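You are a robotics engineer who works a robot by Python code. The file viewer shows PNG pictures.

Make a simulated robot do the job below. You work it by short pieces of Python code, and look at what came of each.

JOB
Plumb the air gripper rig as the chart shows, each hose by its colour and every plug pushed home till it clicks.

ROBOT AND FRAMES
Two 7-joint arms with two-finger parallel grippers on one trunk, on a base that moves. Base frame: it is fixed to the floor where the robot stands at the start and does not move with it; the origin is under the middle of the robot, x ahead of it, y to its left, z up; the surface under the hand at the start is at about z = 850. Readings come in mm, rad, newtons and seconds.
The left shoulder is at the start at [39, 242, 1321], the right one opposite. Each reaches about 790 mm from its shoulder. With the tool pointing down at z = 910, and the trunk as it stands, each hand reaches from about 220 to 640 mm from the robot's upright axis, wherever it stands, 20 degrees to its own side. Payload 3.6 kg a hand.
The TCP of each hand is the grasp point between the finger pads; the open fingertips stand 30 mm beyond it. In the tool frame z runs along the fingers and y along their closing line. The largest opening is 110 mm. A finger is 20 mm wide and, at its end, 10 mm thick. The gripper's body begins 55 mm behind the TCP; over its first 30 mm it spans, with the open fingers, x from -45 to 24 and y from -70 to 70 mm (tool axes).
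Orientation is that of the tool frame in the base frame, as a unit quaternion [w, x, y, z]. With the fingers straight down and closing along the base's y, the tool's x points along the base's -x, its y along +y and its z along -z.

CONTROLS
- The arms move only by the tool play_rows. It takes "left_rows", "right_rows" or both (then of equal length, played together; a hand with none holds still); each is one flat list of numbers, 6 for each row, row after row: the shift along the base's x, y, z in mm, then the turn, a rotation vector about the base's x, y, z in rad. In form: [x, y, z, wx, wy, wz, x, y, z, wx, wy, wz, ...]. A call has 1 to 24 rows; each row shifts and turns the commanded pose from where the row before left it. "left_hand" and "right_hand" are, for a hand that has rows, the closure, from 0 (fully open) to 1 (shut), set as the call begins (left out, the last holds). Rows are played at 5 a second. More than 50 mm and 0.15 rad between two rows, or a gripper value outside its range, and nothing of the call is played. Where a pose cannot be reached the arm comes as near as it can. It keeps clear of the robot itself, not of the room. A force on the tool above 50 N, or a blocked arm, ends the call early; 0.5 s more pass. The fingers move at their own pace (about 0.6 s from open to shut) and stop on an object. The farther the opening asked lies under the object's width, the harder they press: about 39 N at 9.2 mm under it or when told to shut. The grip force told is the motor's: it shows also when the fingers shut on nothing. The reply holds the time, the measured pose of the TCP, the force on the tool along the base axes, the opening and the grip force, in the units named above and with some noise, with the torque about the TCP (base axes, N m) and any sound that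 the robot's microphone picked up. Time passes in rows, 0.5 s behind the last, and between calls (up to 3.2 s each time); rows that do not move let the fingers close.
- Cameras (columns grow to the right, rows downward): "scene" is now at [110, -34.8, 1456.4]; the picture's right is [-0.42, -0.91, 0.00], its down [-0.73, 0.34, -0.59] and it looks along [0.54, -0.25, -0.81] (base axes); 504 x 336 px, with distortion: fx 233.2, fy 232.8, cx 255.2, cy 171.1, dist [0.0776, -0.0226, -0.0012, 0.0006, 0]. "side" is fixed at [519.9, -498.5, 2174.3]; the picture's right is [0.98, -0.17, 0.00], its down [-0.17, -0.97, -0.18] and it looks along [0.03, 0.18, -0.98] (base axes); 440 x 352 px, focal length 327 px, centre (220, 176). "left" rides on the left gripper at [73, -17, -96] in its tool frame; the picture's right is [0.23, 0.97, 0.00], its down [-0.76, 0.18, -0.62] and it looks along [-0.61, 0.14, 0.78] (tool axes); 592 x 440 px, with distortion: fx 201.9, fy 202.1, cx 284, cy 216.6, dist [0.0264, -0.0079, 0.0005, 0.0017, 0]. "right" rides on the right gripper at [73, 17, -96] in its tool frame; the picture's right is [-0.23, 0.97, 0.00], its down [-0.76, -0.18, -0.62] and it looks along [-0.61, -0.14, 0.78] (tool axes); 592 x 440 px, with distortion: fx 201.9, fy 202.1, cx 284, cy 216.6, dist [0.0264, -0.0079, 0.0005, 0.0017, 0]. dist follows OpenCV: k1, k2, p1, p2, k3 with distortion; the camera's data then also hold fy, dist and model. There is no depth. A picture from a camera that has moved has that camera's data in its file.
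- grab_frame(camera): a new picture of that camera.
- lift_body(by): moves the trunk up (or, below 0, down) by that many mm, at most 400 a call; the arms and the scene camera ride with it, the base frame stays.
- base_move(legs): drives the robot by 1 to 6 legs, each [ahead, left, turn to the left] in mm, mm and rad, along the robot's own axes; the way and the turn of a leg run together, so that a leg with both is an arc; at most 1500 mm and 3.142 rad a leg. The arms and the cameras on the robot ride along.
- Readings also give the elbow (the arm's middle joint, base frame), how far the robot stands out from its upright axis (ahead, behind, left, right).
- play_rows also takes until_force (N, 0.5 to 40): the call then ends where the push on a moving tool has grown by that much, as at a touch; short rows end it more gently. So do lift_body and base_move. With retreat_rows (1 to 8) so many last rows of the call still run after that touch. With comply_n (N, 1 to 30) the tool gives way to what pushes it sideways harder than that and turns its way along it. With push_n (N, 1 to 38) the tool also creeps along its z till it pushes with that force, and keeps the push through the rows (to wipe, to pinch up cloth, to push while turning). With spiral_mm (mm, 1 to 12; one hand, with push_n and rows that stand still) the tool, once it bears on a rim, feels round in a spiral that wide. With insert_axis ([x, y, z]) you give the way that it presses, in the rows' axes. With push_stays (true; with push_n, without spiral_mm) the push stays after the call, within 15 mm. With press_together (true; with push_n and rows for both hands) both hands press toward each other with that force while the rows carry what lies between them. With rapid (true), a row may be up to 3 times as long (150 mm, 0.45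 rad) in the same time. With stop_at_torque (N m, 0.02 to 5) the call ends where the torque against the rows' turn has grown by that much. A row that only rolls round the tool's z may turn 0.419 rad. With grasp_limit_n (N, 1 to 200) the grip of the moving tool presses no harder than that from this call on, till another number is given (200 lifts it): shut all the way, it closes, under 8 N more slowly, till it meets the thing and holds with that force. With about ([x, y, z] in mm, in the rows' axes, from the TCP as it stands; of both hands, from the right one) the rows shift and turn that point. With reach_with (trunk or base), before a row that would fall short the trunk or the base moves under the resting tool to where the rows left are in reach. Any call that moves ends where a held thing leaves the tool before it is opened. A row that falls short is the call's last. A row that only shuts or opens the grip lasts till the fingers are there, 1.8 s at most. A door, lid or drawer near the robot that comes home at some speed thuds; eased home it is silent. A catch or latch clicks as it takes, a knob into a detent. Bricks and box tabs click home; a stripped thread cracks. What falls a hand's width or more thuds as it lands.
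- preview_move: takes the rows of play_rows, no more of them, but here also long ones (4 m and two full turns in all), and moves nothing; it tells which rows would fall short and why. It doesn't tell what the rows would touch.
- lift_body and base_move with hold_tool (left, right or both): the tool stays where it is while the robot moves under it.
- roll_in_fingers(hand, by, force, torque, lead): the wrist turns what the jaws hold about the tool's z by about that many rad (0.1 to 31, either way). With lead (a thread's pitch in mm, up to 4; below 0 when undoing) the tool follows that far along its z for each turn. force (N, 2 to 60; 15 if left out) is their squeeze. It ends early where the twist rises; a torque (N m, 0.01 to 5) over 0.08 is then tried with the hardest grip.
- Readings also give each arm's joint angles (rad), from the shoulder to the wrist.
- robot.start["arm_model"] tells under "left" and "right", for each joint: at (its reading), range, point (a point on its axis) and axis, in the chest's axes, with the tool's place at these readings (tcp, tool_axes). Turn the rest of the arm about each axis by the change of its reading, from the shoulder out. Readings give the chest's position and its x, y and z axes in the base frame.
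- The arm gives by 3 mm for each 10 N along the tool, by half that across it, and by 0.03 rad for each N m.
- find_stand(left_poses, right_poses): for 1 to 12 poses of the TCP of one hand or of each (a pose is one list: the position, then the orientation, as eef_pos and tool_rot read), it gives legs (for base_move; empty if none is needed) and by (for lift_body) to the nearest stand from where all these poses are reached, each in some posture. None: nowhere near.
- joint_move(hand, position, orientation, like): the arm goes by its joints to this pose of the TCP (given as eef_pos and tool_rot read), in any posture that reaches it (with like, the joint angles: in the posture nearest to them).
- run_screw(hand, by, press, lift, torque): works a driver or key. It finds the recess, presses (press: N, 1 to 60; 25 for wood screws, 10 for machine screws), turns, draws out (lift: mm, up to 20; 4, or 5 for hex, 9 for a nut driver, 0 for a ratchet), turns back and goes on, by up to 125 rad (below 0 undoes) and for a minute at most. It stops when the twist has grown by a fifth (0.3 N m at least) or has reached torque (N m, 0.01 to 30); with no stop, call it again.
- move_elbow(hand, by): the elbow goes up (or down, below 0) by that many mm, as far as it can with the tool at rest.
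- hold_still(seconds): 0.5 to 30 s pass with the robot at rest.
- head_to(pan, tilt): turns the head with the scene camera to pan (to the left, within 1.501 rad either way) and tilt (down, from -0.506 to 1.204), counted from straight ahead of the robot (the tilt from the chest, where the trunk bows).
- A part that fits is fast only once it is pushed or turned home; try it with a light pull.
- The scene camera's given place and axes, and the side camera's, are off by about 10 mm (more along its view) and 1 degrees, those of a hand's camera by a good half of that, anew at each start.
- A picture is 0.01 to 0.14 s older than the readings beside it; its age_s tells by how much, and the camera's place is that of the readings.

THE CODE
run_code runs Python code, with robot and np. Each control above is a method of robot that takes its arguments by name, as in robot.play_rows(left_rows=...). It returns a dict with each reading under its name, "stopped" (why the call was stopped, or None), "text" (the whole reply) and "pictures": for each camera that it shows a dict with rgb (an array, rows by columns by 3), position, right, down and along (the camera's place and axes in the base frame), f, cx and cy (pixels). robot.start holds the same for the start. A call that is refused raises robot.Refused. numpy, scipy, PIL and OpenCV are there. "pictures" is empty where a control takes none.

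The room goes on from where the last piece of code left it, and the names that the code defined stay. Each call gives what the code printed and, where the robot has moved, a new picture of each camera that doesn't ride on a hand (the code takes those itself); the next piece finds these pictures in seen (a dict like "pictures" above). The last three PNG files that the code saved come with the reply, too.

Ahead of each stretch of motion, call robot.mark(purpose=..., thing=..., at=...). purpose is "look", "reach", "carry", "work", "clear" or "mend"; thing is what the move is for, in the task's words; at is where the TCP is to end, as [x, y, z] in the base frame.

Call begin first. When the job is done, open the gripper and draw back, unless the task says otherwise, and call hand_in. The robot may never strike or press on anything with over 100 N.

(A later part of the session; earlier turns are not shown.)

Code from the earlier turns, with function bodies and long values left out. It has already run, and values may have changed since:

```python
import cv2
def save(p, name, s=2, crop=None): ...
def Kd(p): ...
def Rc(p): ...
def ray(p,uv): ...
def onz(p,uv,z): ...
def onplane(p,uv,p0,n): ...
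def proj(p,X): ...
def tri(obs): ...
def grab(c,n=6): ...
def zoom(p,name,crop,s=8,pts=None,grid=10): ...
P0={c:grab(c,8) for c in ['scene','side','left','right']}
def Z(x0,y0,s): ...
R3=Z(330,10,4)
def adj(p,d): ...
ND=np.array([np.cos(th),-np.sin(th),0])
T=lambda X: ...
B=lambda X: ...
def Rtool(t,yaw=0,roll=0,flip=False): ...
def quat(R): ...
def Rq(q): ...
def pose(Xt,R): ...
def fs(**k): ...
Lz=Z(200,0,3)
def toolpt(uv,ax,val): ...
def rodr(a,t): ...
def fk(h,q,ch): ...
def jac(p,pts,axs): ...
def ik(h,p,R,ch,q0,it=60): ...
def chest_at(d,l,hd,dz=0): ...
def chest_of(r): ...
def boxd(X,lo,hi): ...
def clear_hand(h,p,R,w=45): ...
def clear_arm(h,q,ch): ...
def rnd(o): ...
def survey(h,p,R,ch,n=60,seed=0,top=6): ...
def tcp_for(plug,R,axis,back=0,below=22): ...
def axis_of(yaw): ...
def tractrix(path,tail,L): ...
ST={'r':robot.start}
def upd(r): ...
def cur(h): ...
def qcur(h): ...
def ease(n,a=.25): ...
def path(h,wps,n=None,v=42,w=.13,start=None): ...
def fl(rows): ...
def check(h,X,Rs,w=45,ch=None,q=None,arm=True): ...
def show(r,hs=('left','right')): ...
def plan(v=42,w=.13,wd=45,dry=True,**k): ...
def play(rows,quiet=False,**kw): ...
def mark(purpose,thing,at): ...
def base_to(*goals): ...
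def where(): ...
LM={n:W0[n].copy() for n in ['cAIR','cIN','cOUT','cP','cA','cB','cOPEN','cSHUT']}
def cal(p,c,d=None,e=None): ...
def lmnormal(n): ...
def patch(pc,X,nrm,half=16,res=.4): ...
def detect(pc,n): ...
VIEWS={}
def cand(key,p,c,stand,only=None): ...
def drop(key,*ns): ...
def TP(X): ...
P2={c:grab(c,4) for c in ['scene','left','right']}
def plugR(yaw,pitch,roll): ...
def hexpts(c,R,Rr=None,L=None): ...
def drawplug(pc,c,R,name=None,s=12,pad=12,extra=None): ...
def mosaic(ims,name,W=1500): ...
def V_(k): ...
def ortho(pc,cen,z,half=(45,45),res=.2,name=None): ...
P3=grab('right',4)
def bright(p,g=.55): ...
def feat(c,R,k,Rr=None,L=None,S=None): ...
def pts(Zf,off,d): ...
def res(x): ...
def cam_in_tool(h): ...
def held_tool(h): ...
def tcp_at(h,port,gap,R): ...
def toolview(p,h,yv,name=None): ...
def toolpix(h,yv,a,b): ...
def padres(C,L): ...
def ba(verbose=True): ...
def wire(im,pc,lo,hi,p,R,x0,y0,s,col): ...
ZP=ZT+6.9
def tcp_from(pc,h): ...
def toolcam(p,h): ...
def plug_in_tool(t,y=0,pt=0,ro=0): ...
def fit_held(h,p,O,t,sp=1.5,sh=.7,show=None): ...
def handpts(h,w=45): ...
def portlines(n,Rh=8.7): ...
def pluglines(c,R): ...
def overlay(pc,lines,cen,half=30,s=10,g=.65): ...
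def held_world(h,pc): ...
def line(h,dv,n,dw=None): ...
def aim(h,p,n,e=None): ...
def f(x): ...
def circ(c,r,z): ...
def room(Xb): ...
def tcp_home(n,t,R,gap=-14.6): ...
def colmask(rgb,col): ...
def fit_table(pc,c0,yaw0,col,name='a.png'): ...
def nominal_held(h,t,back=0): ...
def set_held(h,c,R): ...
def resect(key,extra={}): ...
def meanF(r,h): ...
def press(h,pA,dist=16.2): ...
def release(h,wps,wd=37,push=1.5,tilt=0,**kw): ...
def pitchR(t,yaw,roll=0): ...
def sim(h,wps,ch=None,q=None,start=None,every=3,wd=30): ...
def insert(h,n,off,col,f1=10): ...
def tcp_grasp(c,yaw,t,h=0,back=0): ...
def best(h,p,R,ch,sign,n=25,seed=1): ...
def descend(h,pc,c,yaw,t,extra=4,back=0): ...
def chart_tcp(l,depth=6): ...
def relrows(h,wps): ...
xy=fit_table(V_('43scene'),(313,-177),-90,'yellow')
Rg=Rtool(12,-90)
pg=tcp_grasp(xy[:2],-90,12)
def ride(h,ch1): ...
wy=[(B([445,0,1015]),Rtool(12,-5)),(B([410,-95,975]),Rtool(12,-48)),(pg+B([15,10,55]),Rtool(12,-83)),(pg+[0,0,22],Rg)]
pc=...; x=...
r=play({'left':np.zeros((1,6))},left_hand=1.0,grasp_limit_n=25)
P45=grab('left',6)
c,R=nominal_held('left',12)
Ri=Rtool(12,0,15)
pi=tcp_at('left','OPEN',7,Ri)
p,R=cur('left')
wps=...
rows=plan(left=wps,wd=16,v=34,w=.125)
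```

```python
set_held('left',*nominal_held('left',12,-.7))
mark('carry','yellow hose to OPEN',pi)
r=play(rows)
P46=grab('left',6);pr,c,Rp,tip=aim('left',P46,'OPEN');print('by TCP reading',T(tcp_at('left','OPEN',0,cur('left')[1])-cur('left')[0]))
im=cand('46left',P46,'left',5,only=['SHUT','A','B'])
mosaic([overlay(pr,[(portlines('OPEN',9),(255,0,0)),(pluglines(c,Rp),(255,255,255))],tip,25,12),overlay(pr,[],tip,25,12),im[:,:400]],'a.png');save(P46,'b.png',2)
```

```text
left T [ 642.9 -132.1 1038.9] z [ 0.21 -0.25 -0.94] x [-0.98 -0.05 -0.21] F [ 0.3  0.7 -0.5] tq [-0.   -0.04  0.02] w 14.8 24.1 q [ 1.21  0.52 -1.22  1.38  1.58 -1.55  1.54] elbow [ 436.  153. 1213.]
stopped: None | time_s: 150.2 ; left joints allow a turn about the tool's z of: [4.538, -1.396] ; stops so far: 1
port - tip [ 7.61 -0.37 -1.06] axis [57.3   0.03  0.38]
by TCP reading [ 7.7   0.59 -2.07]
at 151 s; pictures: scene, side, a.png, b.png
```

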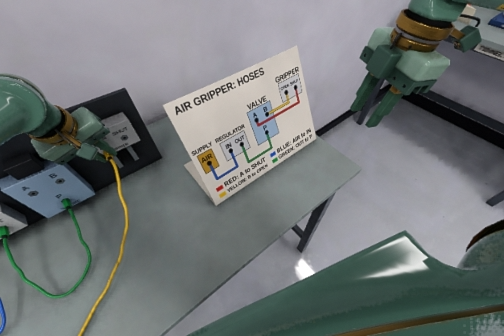

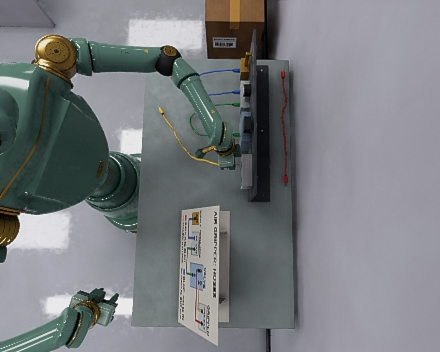

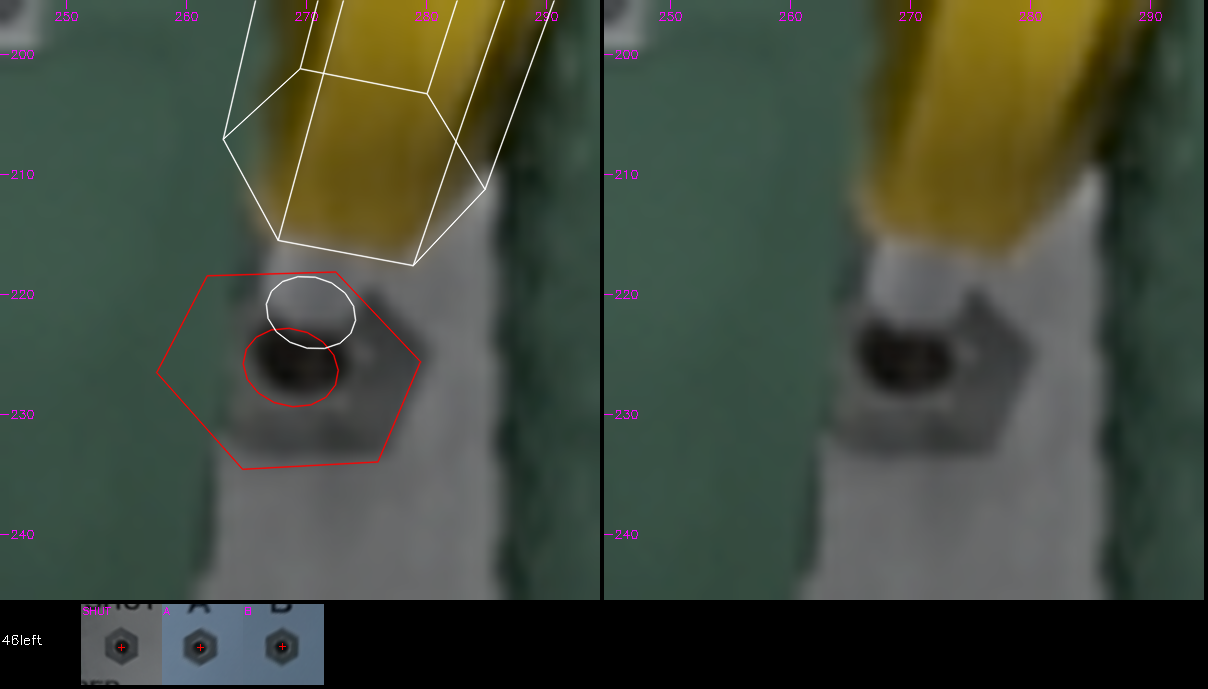

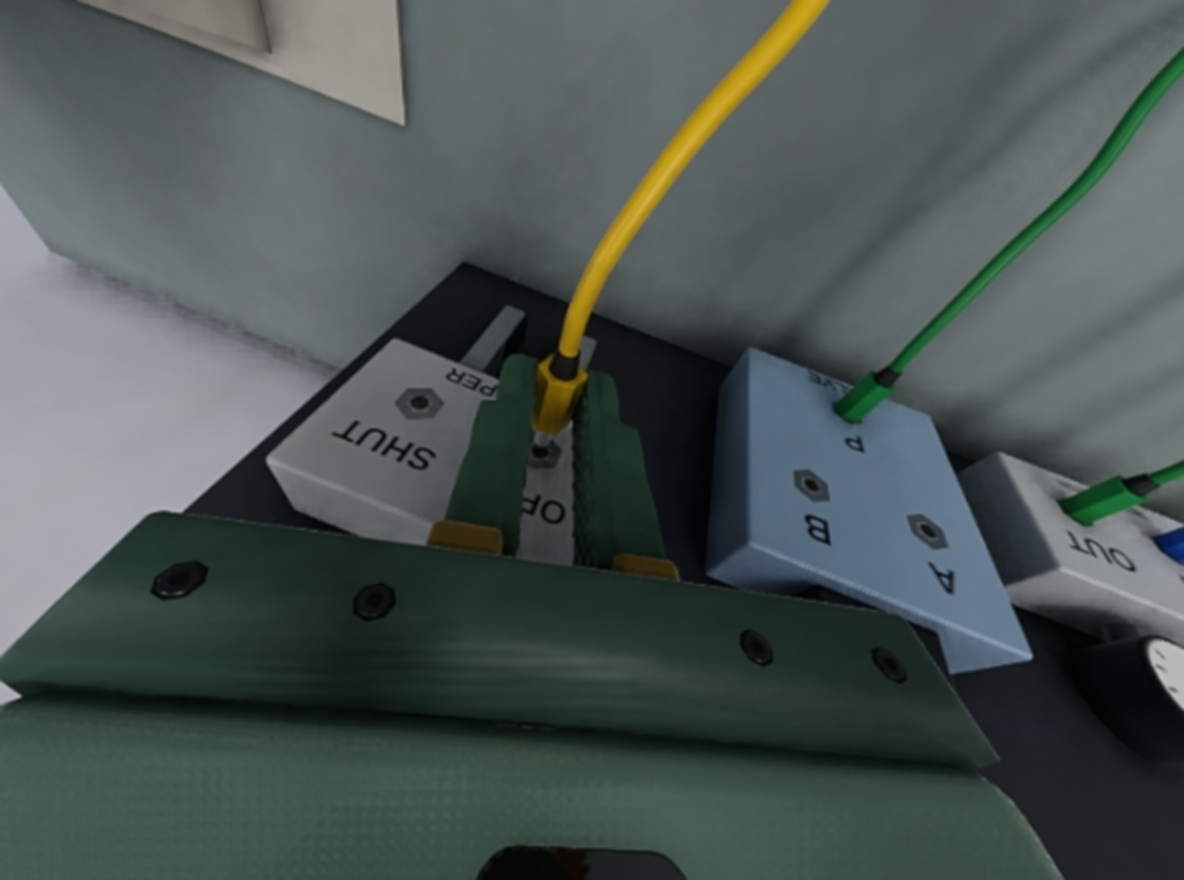

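```python
e=resect('46left',{'OPEN':np.array([269.7,225.5])});pr,c,Rp,tip=aim('left',P46,'OPEN',e)
off=T(LM['OPEN']-tip+Rp[:,2]*1.3);print('trim',off)
ok=insert('left','OPEN',off,'yellow')
P47=grab('left',5);cand('47left',P47,'left',5,only=['SHUT','A','B']);e=resect('47left');pr,c,Rp,tip=aim('left',P47,'OPEN',e)
mosaic([overlay(pr,[(portlines('OPEN',9),(255,0,0)),(pluglines(c,Rp),(255,255,255))],c,34,9),overlay(pr,[],c,34,9)],'a.png')
```

```text
e [ 0.54 -0.32  0.56] [-0.01 -0.04  0.01] res px 0.31507747229358074
port - tip [ 7.   -0.08 -1.71] axis [57.3   0.04  0.42]
trim [ 6.99  0.25 -0.45]
left T [ 655.4 -131.1 1037. ] z [ 0.21 -0.25 -0.94] x [-0.98 -0.05 -0.21] F [-2.5  0.6  2.8] tq [-0.02 -0.05 -0.04] w 14.8 24.1 q [ 1.21  0.49 -1.21  1.31  1.59 -1.54  1.48] elbow [ 437.  146. 1214.]
stopped: None | time_s: 152.3 ; left joints allow a turn about the tool's z of: [4.363, -1.396] ; stops so far: 1
went [12.55  1.01 -1.9 ]
left T [ 664.  -130.7 1038.9] z [ 0.2  -0.25 -0.95] x [-0.98 -0.05 -0.19] F [-19.9   4.1   4.3] tq [ 0.1   0.38 -0.04] w 14.8 24.9 q [ 1.23  0.46 -1.2   1.22  1.61 -1.54  1.42] elbow [ 439.  137. 1215.]
stopped: None | time_s: 154.5 ; left joints allow a turn about the tool's z of: [4.363, -1.571] ; heard: snap ; stops so far: 1
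went [21.14  1.42  0.  ]
left T [ 663.7 -131.3 1038.4] z [ 0.22 -0.26 -0.94] x [-0.98 -0.06 -0.21] F [ 7.7 -1.7  1.9] tq [-0.05 -0.26 -0.01] w 14.7 24.8 q [ 1.22  0.48 -1.2   1.27  1.58 -1.52  1.46] elbow [ 435.  140. 1213.]
stopped: None | time_s: 156.2 ; left joints allow a turn about the tool's z of: [4.363, -1.571] ; stops so far: 1
pull [ 5.58 -1.17  2.72] moved [-0.37 -0.69 -0.5 ]
e [ 0.66  0.07 -0.12] [-0.   -0.03 -0.05] res px 0.12554816519616452
port - tip [-13.32  -0.45  -1.18] axis [57.3   0.01  0.56]
at 156 s; pictures: scene, side, a.png
```

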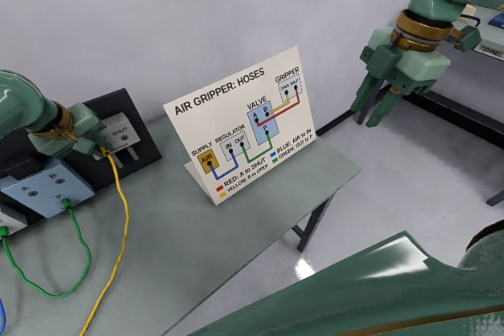

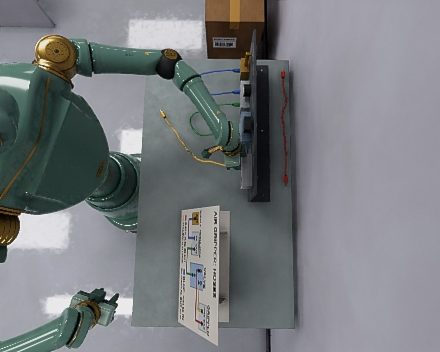

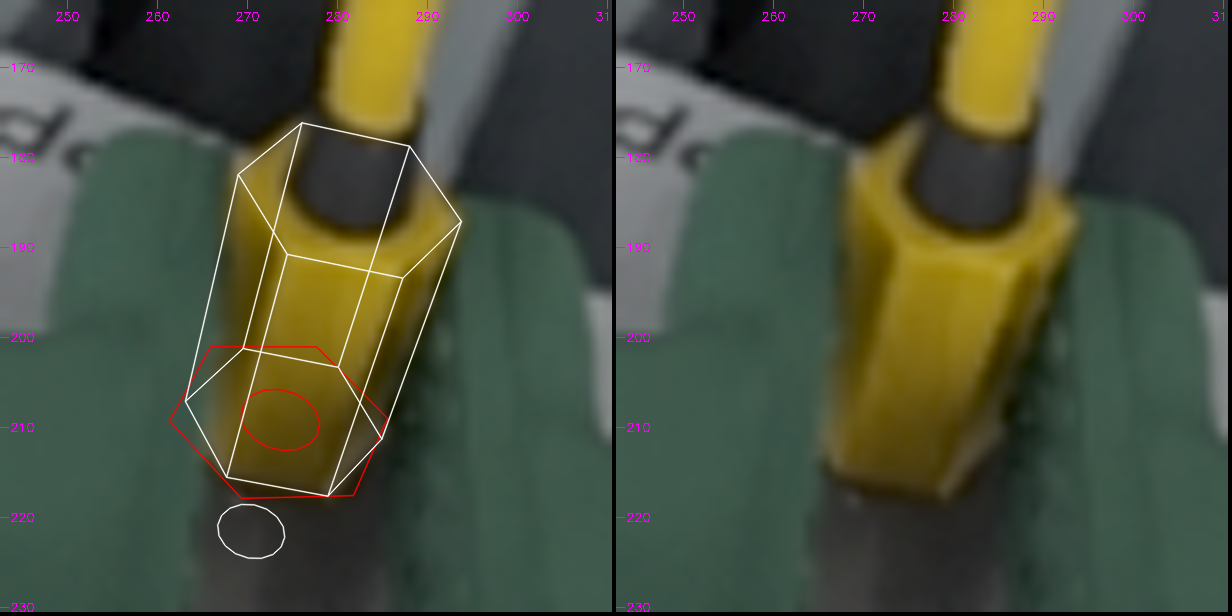

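```python
lp=B([480,150,1130])
rows=release('left',[(lp,Rtool(15,-40))],v=40)
if 'every row' in robot.preview_move(left_rows=fl(rows['left'][:24]))['text']:
    mark('clear','yellow hose',lp)
    r=play(rows,left_hand=0.66)
D48=grab('side',6);S48=grab('scene',5)
ortho(cal(D48,'side'),(400,90),ZP,(110,130),.3,'a.png')
Rg=Rtool(12,118);pg=tcp_grasp((360,130),118,12);Ri=Rtool(12,0,-20);pi=tcp_home('B',12,Ri,gap=7)
for st in[(50,70,10),(45,110,8)]:
    ch=chest_at(*st,0);s0=ride('right',ch);print(T(s0[0]))
    q=sim('right',[(B([440,-40,1060]),Rtool(12,112)),(pg+B([15,-25,70]),Rg),(pg,Rg),(pg+[0,0,25],Rg),(B([440,105,975]),Rtool(12,80,-5)),(B([540,20,1000]),Rtool(12,30,-14)),(pi-ND*40,Ri),(pi,Ri),(pi+ND*22,Ri)],ch=ch,start=s0,every=4)
```

```text
left rows 13 hand {'panel': 22, 'blocks': 3} arm {} ikfail 0 q [ 1.1   1.62 -1.08  2.27  1.95 -1.51  0.68]
every row is in reach
left T [ 480.3  149.6 1127.9] z [ 0.19 -0.16 -0.97] x [-0.74  0.62 -0.25] F [-0.1 -0.8  0.1] tq [ 0.02  0.02 -0.01] w 37.4 0.0 q [ 1.11  1.61 -1.09  2.27  1.94 -1.52  0.68] elbow [ 251.  396. 1326.]
stopped: None | time_s: 159.6 ; left joints allow a turn about the tool's z of: [3.665, -2.269] ; stops so far: 1
[ 446.76 -225.92 1181.78]
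[[ 446.76 -225.92 1181.78    1.71    1.48   -1.5     2.15    2.42   -1.93   -0.21    1.    209.4   152.27]
 [ 450.   -198.99 1165.5     1.68    1.41   -1.52    2.16    2.35   -1.85   -0.21    1.    206.68  156.89]
 [ 449.51 -102.76 1103.55    1.53    1.13   -1.58    2.17    2.1    -1.63   -0.17    1.    188.01  164.68]
 [ 413.24   33.07 1012.71    1.34    0.68   -1.66    2.05    1.77   -1.48   -0.01    1.    143.87  133.22]
 [ 363.02  124.44  882.15    1.06    0.32   -1.76    1.72    1.43   -1.33   -0.01    1.     91.88    2.65]
 [ 403.82  116.41  958.69    1.21    0.4    -1.67    1.83    1.6    -1.43    0.4     1.    108.     78.16]
 [ 469.31   85.62  986.23    1.27    0.52   -1.61    1.77    1.67   -1.39    0.71    1.    124.38  104.32]
 [ 527.98   30.27  999.54    1.28    0.67   -1.56    1.72    1.7    -1.31    0.99    1.    142.86  114.49]
 [ 581.44  -19.13  996.98    1.25    0.77   -1.52    1.64    1.63   -1.18    1.27    1.    126.44   79.09]
 [ 648.46  -28.25  996.34    1.26    0.67   -1.47    1.34    1.71   -1.16    1.18    1.     74.32   18.86]
 [ 665.08  -28.25  996.34    1.27    0.62   -1.46    1.24    1.75   -1.17    1.11    1.     60.36    2.24]]
fails 0 min arm 60.35579147976486 min hand 2.2354690175897076
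[ 431.19 -199.59 1181.78]
[[ 431.19 -199.59 1181.78    1.71    1.48   -1.5     2.15    2.42   -1.93   -0.21    1.    209.4   176.1 ]
 [ 438.13 -171.95 1160.93    1.67    1.4    -1.52    2.15    2.33   -1.83   -0.24    1.    206.25  178.69]
 [ 444.73  -72.6  1085.19    1.49    1.09   -1.59    2.12    2.06   -1.6    -0.27    1.    185.47  172.8 ]
 [ 396.42   65.73  988.11    1.29    0.65   -1.69    2.03    1.7    -1.45   -0.06    1.    140.02  108.62]
 [ 363.34  124.91  913.      1.12    0.43   -1.74    1.86    1.48   -1.38    0.02    1.    108.71   33.39]
 [ 429.2   109.17  970.6     1.24    0.51   -1.65    1.84    1.65   -1.42    0.42    1.    122.71   89.65]
 [ 490.46   66.37  992.81    1.28    0.64   -1.59    1.77    1.72   -1.35    0.72    1.    139.56  110.35]
 [ 550.98    9.78  999.65    1.28    0.76   -1.54    1.67    1.74   -1.25    0.98    1.    145.24  101.27]
 [ 607.2   -28.82  996.34    1.26    0.79   -1.51    1.51    1.69   -1.13    1.2     1.    110.9    59.48]
 [ 662.16  -28.25  996.34    1.28    0.64   -1.46    1.2     1.81   -1.17    1.      1.     62.83    5.15]
 [ 665.08  -28.25  996.34    1.28    0.63   -1.46    1.18    1.82   -1.17    0.99    1.     60.36    2.24]]
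fails 0 min arm 60.36239642843849 min hand 0.9024112771290902
at 160 s; pictures: scene, side, a.png
```

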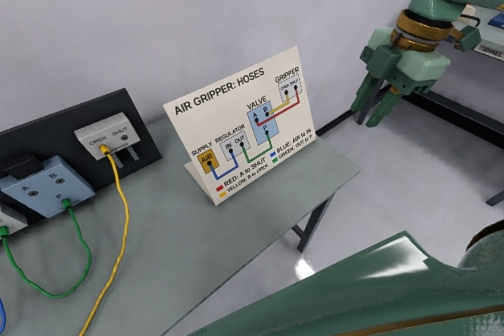

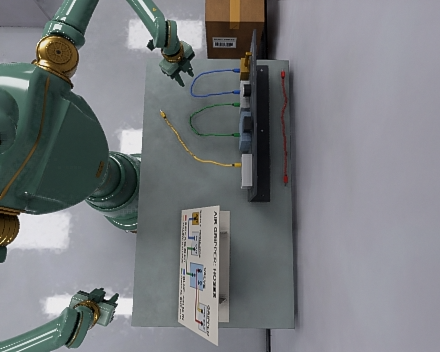

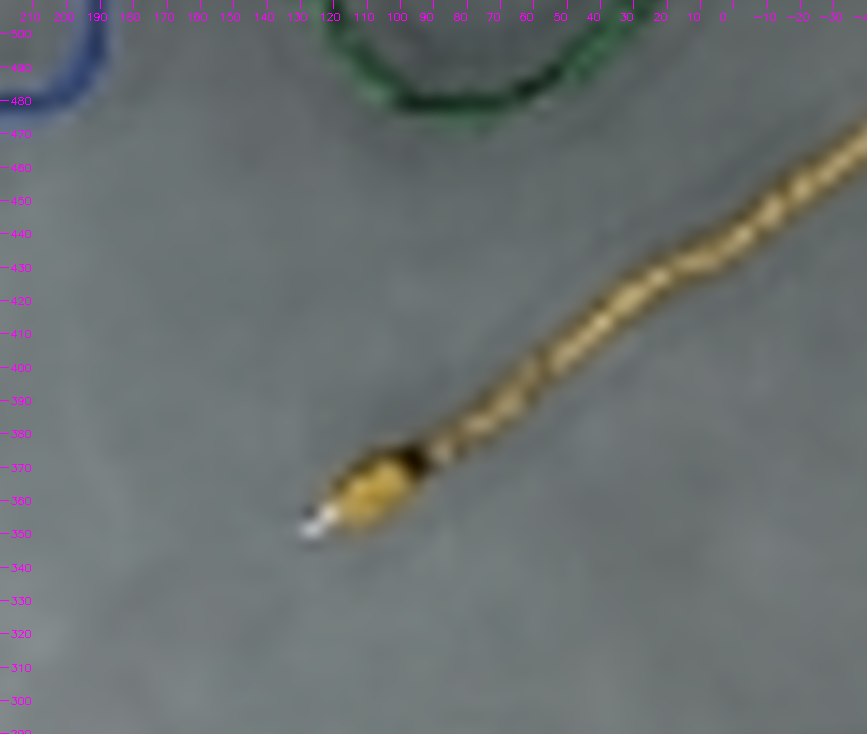

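```python
mark('reach','yellow hose, other plug',B([447,-226,1180]))
r=upd(robot.base_move(legs=base_to((50,70,10))));show(r);where()
S49=grab('scene',5);xy=fit_table(cal(S49,'scene'),(363,109),122,'yellow','b.png')
if np.hypot(xy[0]-363,xy[1]-109)<8 and not r['stopped']:
    Rg=Rtool(12,122);pg=tcp_grasp(xy[:2],122,12)
    rows=plan(right=[(B([435,-40,1070]),Rtool(12,116)),(pg+B([12,-20,70]),Rg),(pg+[0,0,22],Rg)],wd=38)
    if 'every row' in robot.preview_move(right_rows=fl(rows['right'][:24]))['text']:
        mark('reach','yellow hose, other plug',pg)
        r=play(rows,right_hand=0.66)
        P50=grab('right',6);pc=cal(P50,'right');x=fit_table(pc,xy[:2],122,'yellow')
```

```text
left T [ 332.2  499.5 1129.3] z [ 0.24 -0.07 -0.97] x [-0.93  0.26 -0.25] F [-0.1  0.4  0.7] tq [-0.01 -0.03  0.02] w 37.4 0.2 q [ 1.11  1.61 -1.09  2.27  1.95 -1.52  0.69] elbow [  17.  625. 1327.]
right T [ 445.6 -234.  1179.8] z [-0.01  0.17 -0.98] x [ 0.12 -0.98 -0.17] F [-0.1  0.3 -0.4] tq [ 0.04  0.02 -0.01] w 37.5 0.0 q [ 1.71  1.48 -1.5   2.15  2.42 -1.93 -0.22] elbow [ 236. -458. 1326.]
stopped: None | time_s: 161.8 ; stops so far: 1
base [50.73 63.  ] 9.190519349916613 chest [  70.34   70.94 1320.7 ] [0.0547, -0.0013, 0.9985] out [397.0, 307.0, 622.0, 615.0]
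plug [365.46 105.51 129.23]
right rows 14 hand {'table': 23} arm {} ikfail 0 q [ 1.1   0.38 -1.74  1.8   1.49 -1.38 -0.08]
every row is in reach
right T [368.1  99.9 903.3] z [-0.11  0.17 -0.98] x [ 0.52 -0.83 -0.21] F [ 0.7 -0.1  0.6] tq [0.01 0.01 0.05] w 37.5 0.1 q [ 1.09  0.38 -1.73  1.8   1.49 -1.39 -0.08] elbow [ 396. -212. 1163.]
stopped: None | time_s: 164.9 ; right joints allow a turn about the tool's z of: [3.142, -2.793] ; stops so far: 1
plug [365.17 106.79 123.71]
at 165 s; pictures: scene, side, b.png, a.png
```

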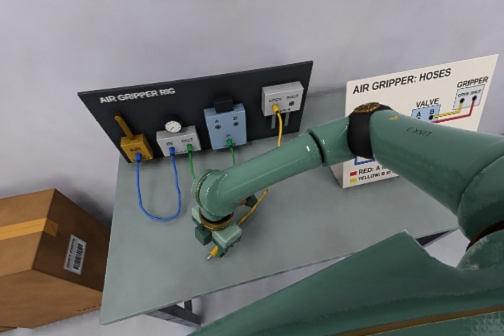

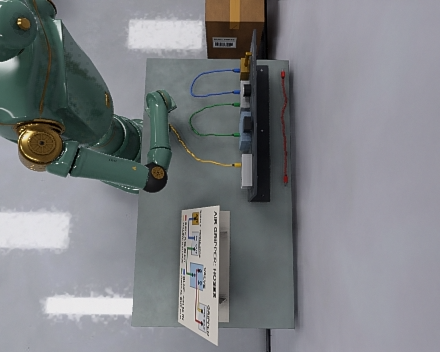

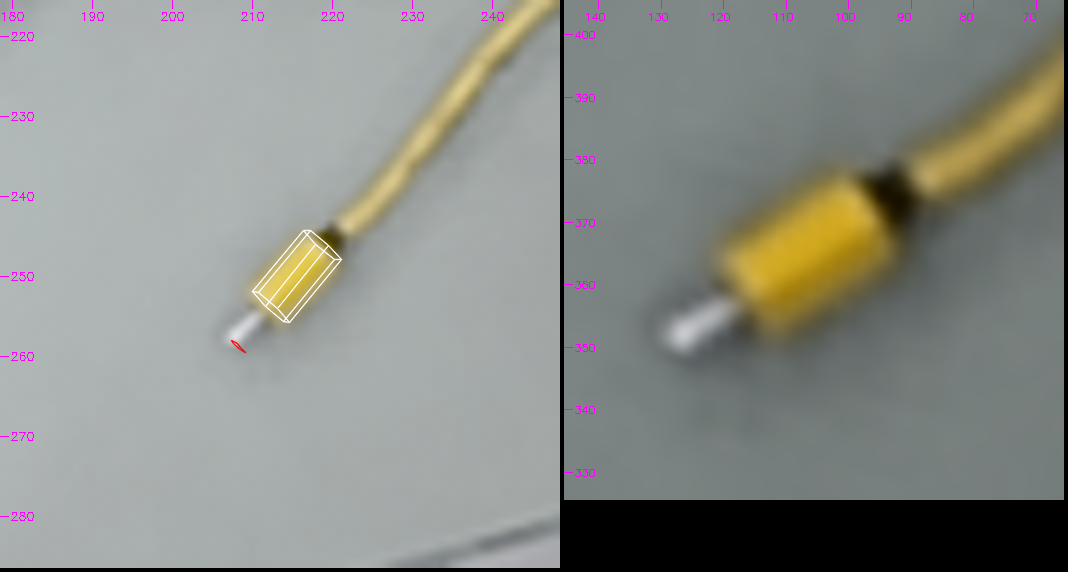

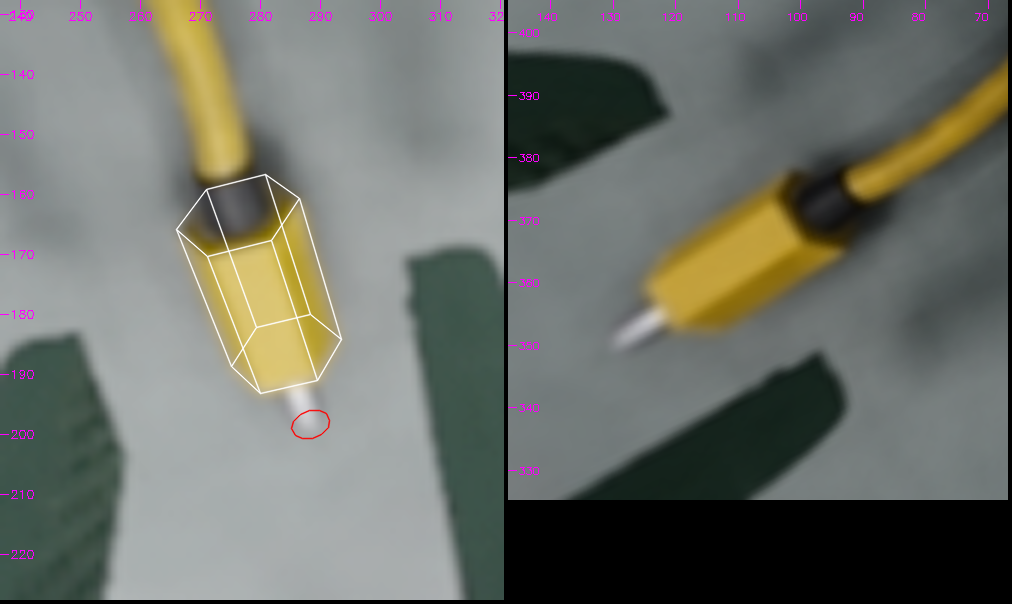

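```python
r=descend('right',pc,x[:2],x[2],12,back=.5)
r=play({'right':np.zeros((1,6))},right_hand=1.0,grasp_limit_n=25)
P51=grab('right',6)
c,R=nominal_held('right',12);set_held('right',c,R)
mosaic([drawplug(bright(toolcam(P51,'right')),c,R,pad=10),zoom(bright(P51),None,(258,160,305,225),10,grid=5)],'a.png')
Ri=Rtool(12,0,-17);pi=tcp_at('right','B',7,Ri);p,R=cur('right')
wps=[(p+B([4,-3,25]),R),(B([440,90,975]),Rtool(12,82,-4)),(B([540,20,1002]),Rtool(12,30,-12)),(pi-ND*40,Ri),(pi,Ri)]
rows=plan(right=wps,wd=16,v=36,w=.128)
```

```text
shift [ -1.57   1.21 -21.85] turn [0.02 0.08 1.76]
right T [367.4 100.7 881.8] z [-0.12  0.17 -0.98] x [ 0.55 -0.81 -0.21] F [ 0.3 -0.   1.8] tq [-0.06 -0.    0.01] w 37.5 0.0 q [ 1.05  0.36 -1.74  1.74  1.45 -1.36 -0.15] elbow [ 387. -206. 1152.]
stopped: stopped in row 9 (right hand): the force on the tool changed by as much as was asked; the commanded pose now lies on the row's line, as far along as the tool got | time_s: 167.2 ; right joints allow a turn about the tool's z of: [3.142, -2.793] ; stops so far: 1 ; stopped in row 9 (right hand): the force on the tool changed by as much as was asked; the commanded pose now lies on the row's line, as far along as the tool got
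right T [367.2 100.5 881.8] z [-0.12  0.17 -0.98] x [ 0.54 -0.81 -0.2 ] F [-0.3  0.6 -0.1] tq [-0.01 -0.02  0.  ] w 14.8 22.8 q [ 1.05  0.36 -1.74  1.74  1.45 -1.36 -0.14] elbow [ 387. -206. 1152.]
stopped: None | time_s: 168.8 ; right joints allow a turn about the tool's z of: [3.142, -2.793] ; stops so far: 1
right rows 24 hand {'table': 2, 'panel': 42, 'blocks': 24} arm {} ikfail 0 q [ 1.28  0.64 -1.49  1.36  1.68 -1.21  1.25]
every row is in reach
at 169 s; pictures: scene, side, a.png
```

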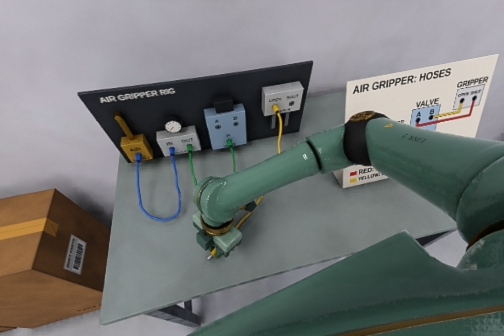

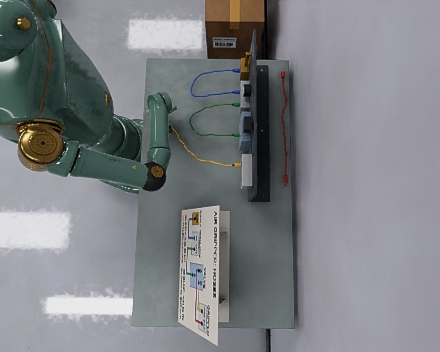

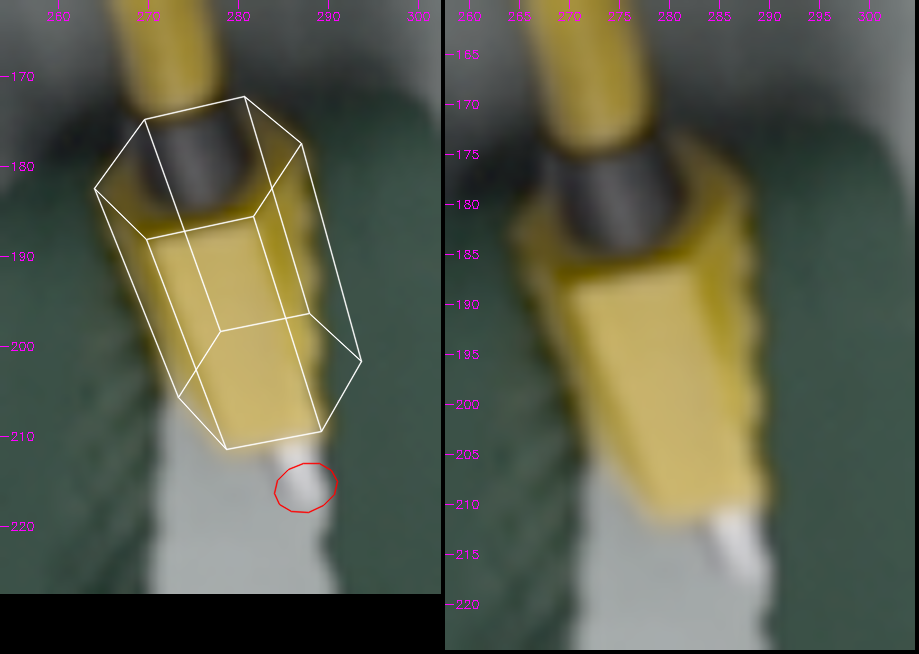

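```python
set_held('right',*nominal_held('right',12,.5))
mark('carry','yellow hose to B',pi)
r=play(rows)
P52=grab('right',6);pr,c,Rp,tip=aim('right',P52,'B');print('by TCP reading',T(tcp_at('right','B',0,cur('right')[1])-cur('right')[0]))
im=cand('52right',P52,'right',6,only=['SHUT','A'])
mosaic([overlay(pr,[(portlines('B',9),(255,0,0)),(pluglines(c,Rp),(255,255,255))],tip,25,12),overlay(pr,[],tip,25,12),im[:,:400]],'a.png');save(P52,'b.png',2)
```

```text
right T [642.1 -25.6 996.9] z [ 0.21  0.28 -0.94] x [-0.98  0.06 -0.2 ] F [-0.8  0.1 -0.4] tq [ 0.   -0.01  0.03] w 14.8 22.8 q [ 1.27  0.64 -1.47  1.36  1.67 -1.22  1.26] elbow [ 403. -283. 1228.]
stopped: None | time_s: 173.9 ; right joints allow a turn about the tool's z of: [1.745, -4.189] ; stops so far: 1
port - tip [ 6.6  -0.63  0.19] axis [57.3  -0.03  0.14]
by TCP reading [ 7.46 -1.38 -0.15]
at 174 s; pictures: scene, side, a.png, b.png
```

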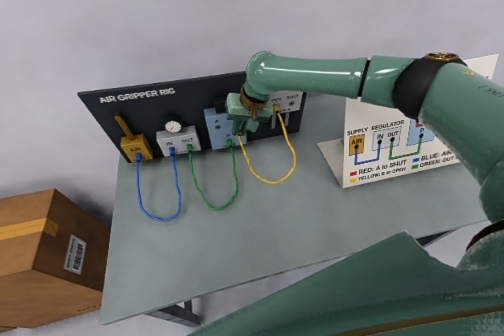

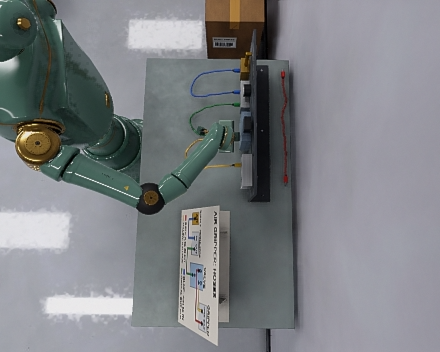

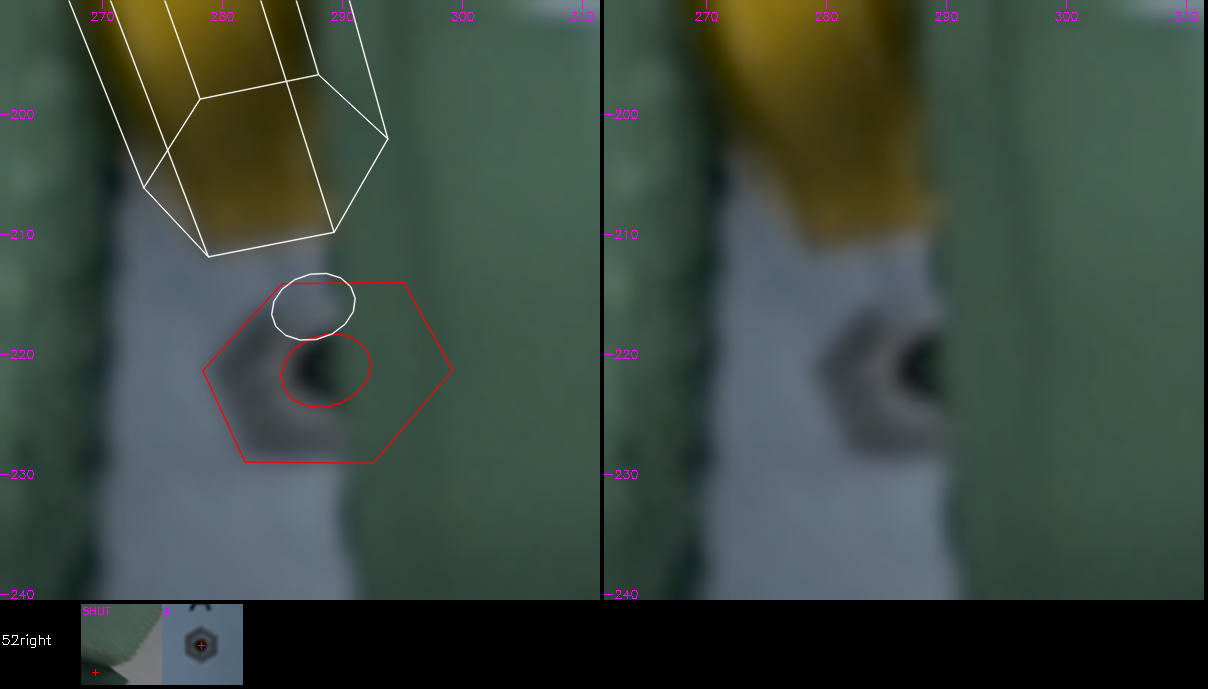

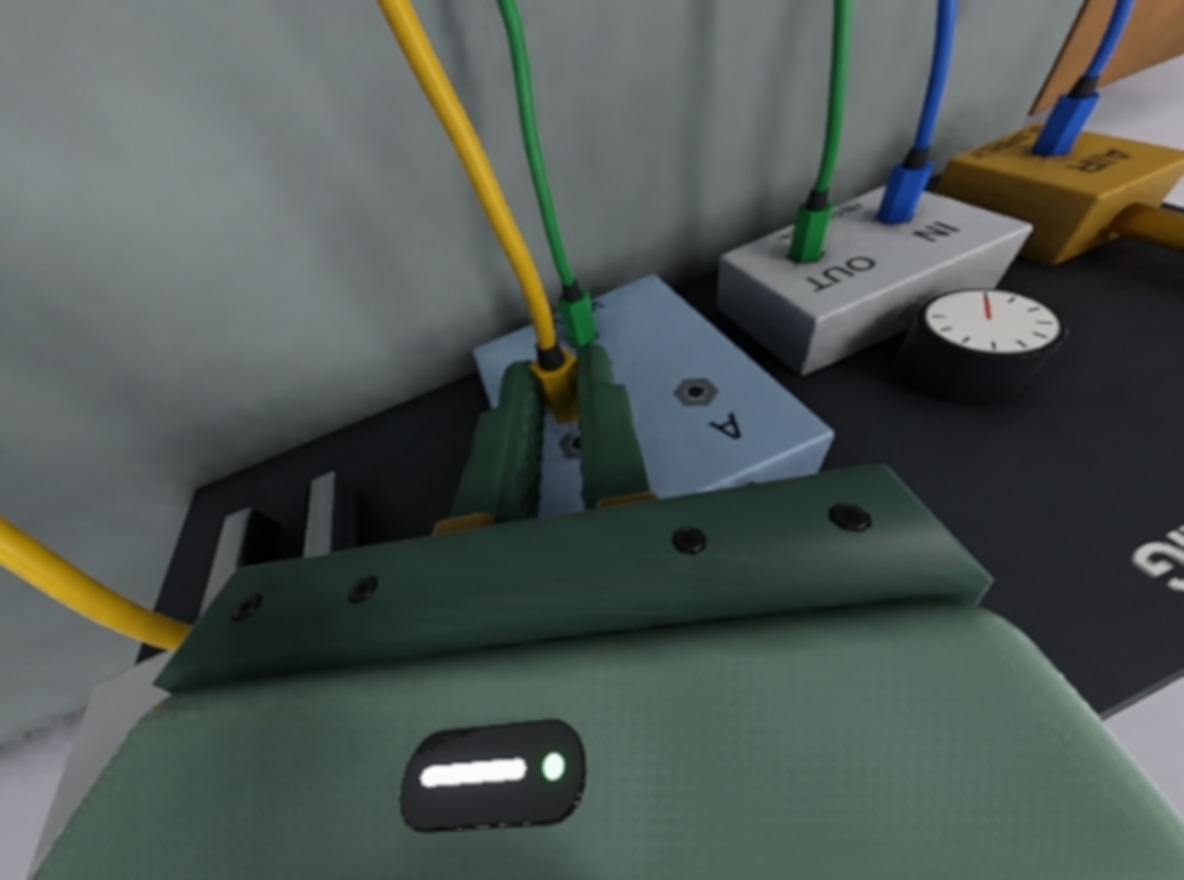

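```python
VIEWS['52right']['obs']={}
ok=insert('right','B',(7.0,.3,.8),'yellow')
P53=grab('right',5);pr,c,Rp,tip=aim('right',P53,'B')
mosaic([overlay(pr,[(portlines('B',9),(255,0,0)),(pluglines(c,Rp),(255,255,255))],c,34,9),overlay(pr,[],c,34,9)],'a.png')
```

```text
right T [656.7 -24.7 997.2] z [ 0.21  0.28 -0.94] x [-0.98  0.06 -0.2 ] F [-3.4 -1.5  0.8] tq [ 0.02  0.07 -0.03] w 14.8 23.6 q [ 1.27  0.6  -1.46  1.28  1.69 -1.23  1.21] elbow [ 407. -277. 1230.]
stopped: None | time_s: 175.6 ; right joints allow a turn about the tool's z of: [1.745, -4.189] ; stops so far: 1
went [14.61  0.91  0.3 ]
right T [663.8 -26.3 997.9] z [ 0.19  0.28 -0.94] x [-0.98  0.06 -0.18] F [-20.   -3.2   1.7] tq [-0.07  0.45  0.09] w 14.8 22.6 q [ 1.28  0.56 -1.44  1.19  1.74 -1.25  1.15] elbow [ 415. -265. 1228.]
stopped: None | time_s: 177.8 ; right joints allow a turn about the tool's z of: [1.92, -4.014] ; heard: snap ; stops so far: 1
went [21.67 -0.72  1.  ]
right T [663.3 -24.2 997. ] z [ 0.22  0.28 -0.94] x [-0.98  0.07 -0.21] F [ 5.6 -2.9  1.5] tq [-0.08 -0.1  -0.05] w 14.8 22.8 q [ 1.27  0.58 -1.45  1.25  1.69 -1.23  1.19] elbow [ 408. -270. 1229.]
stopped: None | time_s: 179.3 ; right joints allow a turn about the tool's z of: [1.745, -4.189] ; stops so far: 1
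pull [ 4.47 -2.17  0.18] moved [-0.44  2.16 -0.9 ]
port - tip [-15.41  -0.58  -0.3 ] axis [57.3  -0.28  0.28]
at 179 s; pictures: scene, side, a.png
```

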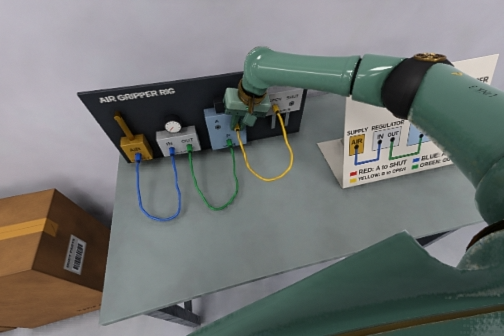

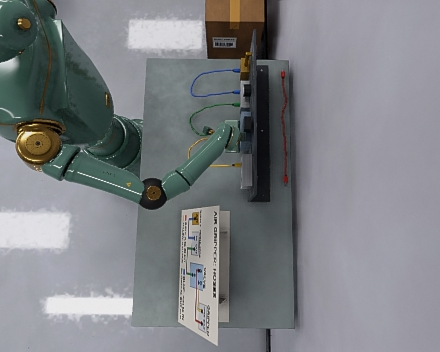

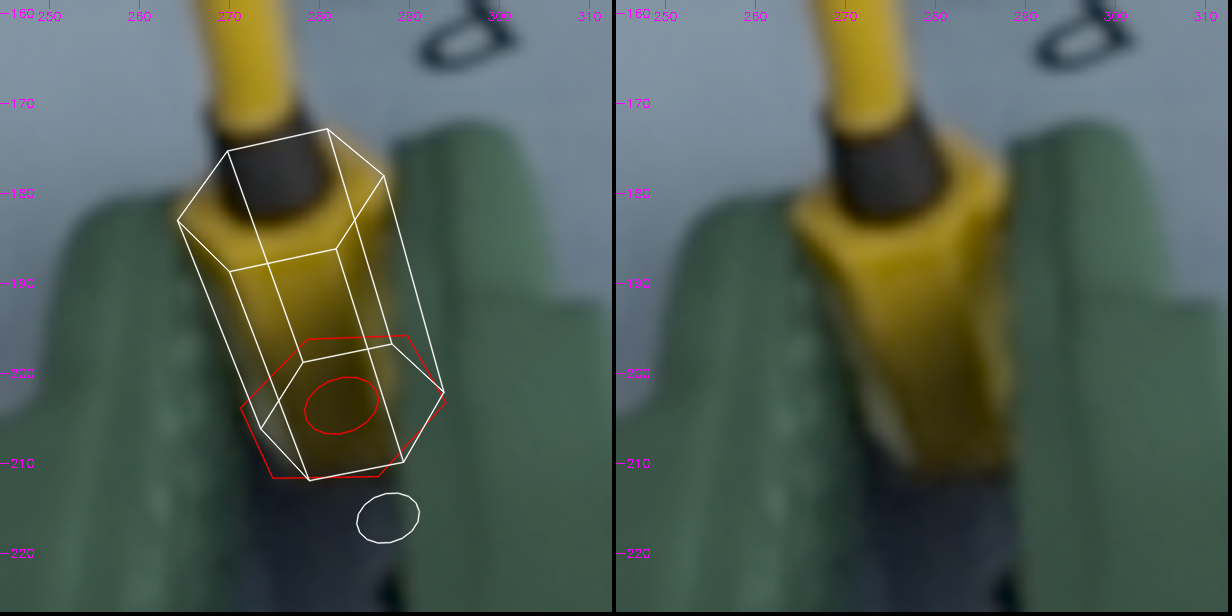

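```python
sd=cal(P0['side'],'side');pr2=V_('2right');pl2=V_('2left');pl1=V_('1left');pr1=V_('1right')
print('grey foot side',T(onz(sd,(55,25),0)))
for n,uv in[('grey a',(526,115)),('grey b',(433,135)),('grey c',(592,207)),('grey d',(465,222))]: print(n,T(onz(pr2,uv,0)),T(ray(pr2,uv)[1]))
print('box top near-right',T(tri([(V_('0left'),Lz(595,632)),(V_('0right'),R3(932,450)),(pl1,(360,175)),(pr1,(501,105))])[0]))
print('box floor near-right',T(onz(pl1,(329,126),0)),T(onz(pr1,(452,82),0)),T(onz(V_('2scene'),(165,290),0)))
print('box top far-right',T(tri([(pl1,(317,230)),(pr1,(458,185)),(pl2,(414,139))])[0]))
print('wall by box shadow/baseboard',[T(onz(pl1,uv,0)) for uv in[(282,168),(304,178),(440,236),(530,280)]])
mosaic([cv2.resize(P2['right']['rgb'][60:330,330:592],None,fx=2.5,fy=2.5),cv2.resize(P3['rgb'][60:330,330:592],None,fx=2.5,fy=2.5)],'a.png')
L54=grab('left',5);save(L54,'b.png',2)
D17=seen['side'];mosaic([zoom(P0['side'],None,(0,0,120,70),6),zoom(D48,None,(0,0,120,70),6)],'c.png')
```

```text
grey foot side [-611.52 1098.86    0.  ]
grey a [-1321.18  1103.22     0.  ] [-0.68  0.6  -0.42]
grey b [-688.98 1091.65    0.  ] [-0.5   0.71 -0.5 ]
grey c [-5506.39  4866.2      0.  ] [-0.74  0.66 -0.13]
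grey d [-2733.41  4311.5      0.  ] [-0.54  0.82 -0.18]
box top near-right [523.25 672.47 670.18]
box floor near-right [523.35 679.73   0.  ] [527.65 947.36  -0.  ] [513.41 670.36   0.  ]
box top far-right [811.26 667.53 682.23]
wall by box shadow/baseboard [array([898.09, 532.08,   0.  ]), array([900.91, 710.65,   0.  ]), array([ 895.49, 2090.52,    0.  ]), array([ 950.13, 3508.22,    0.  ])]
at 179 s; pictures: a.png, b.png, c.png
```

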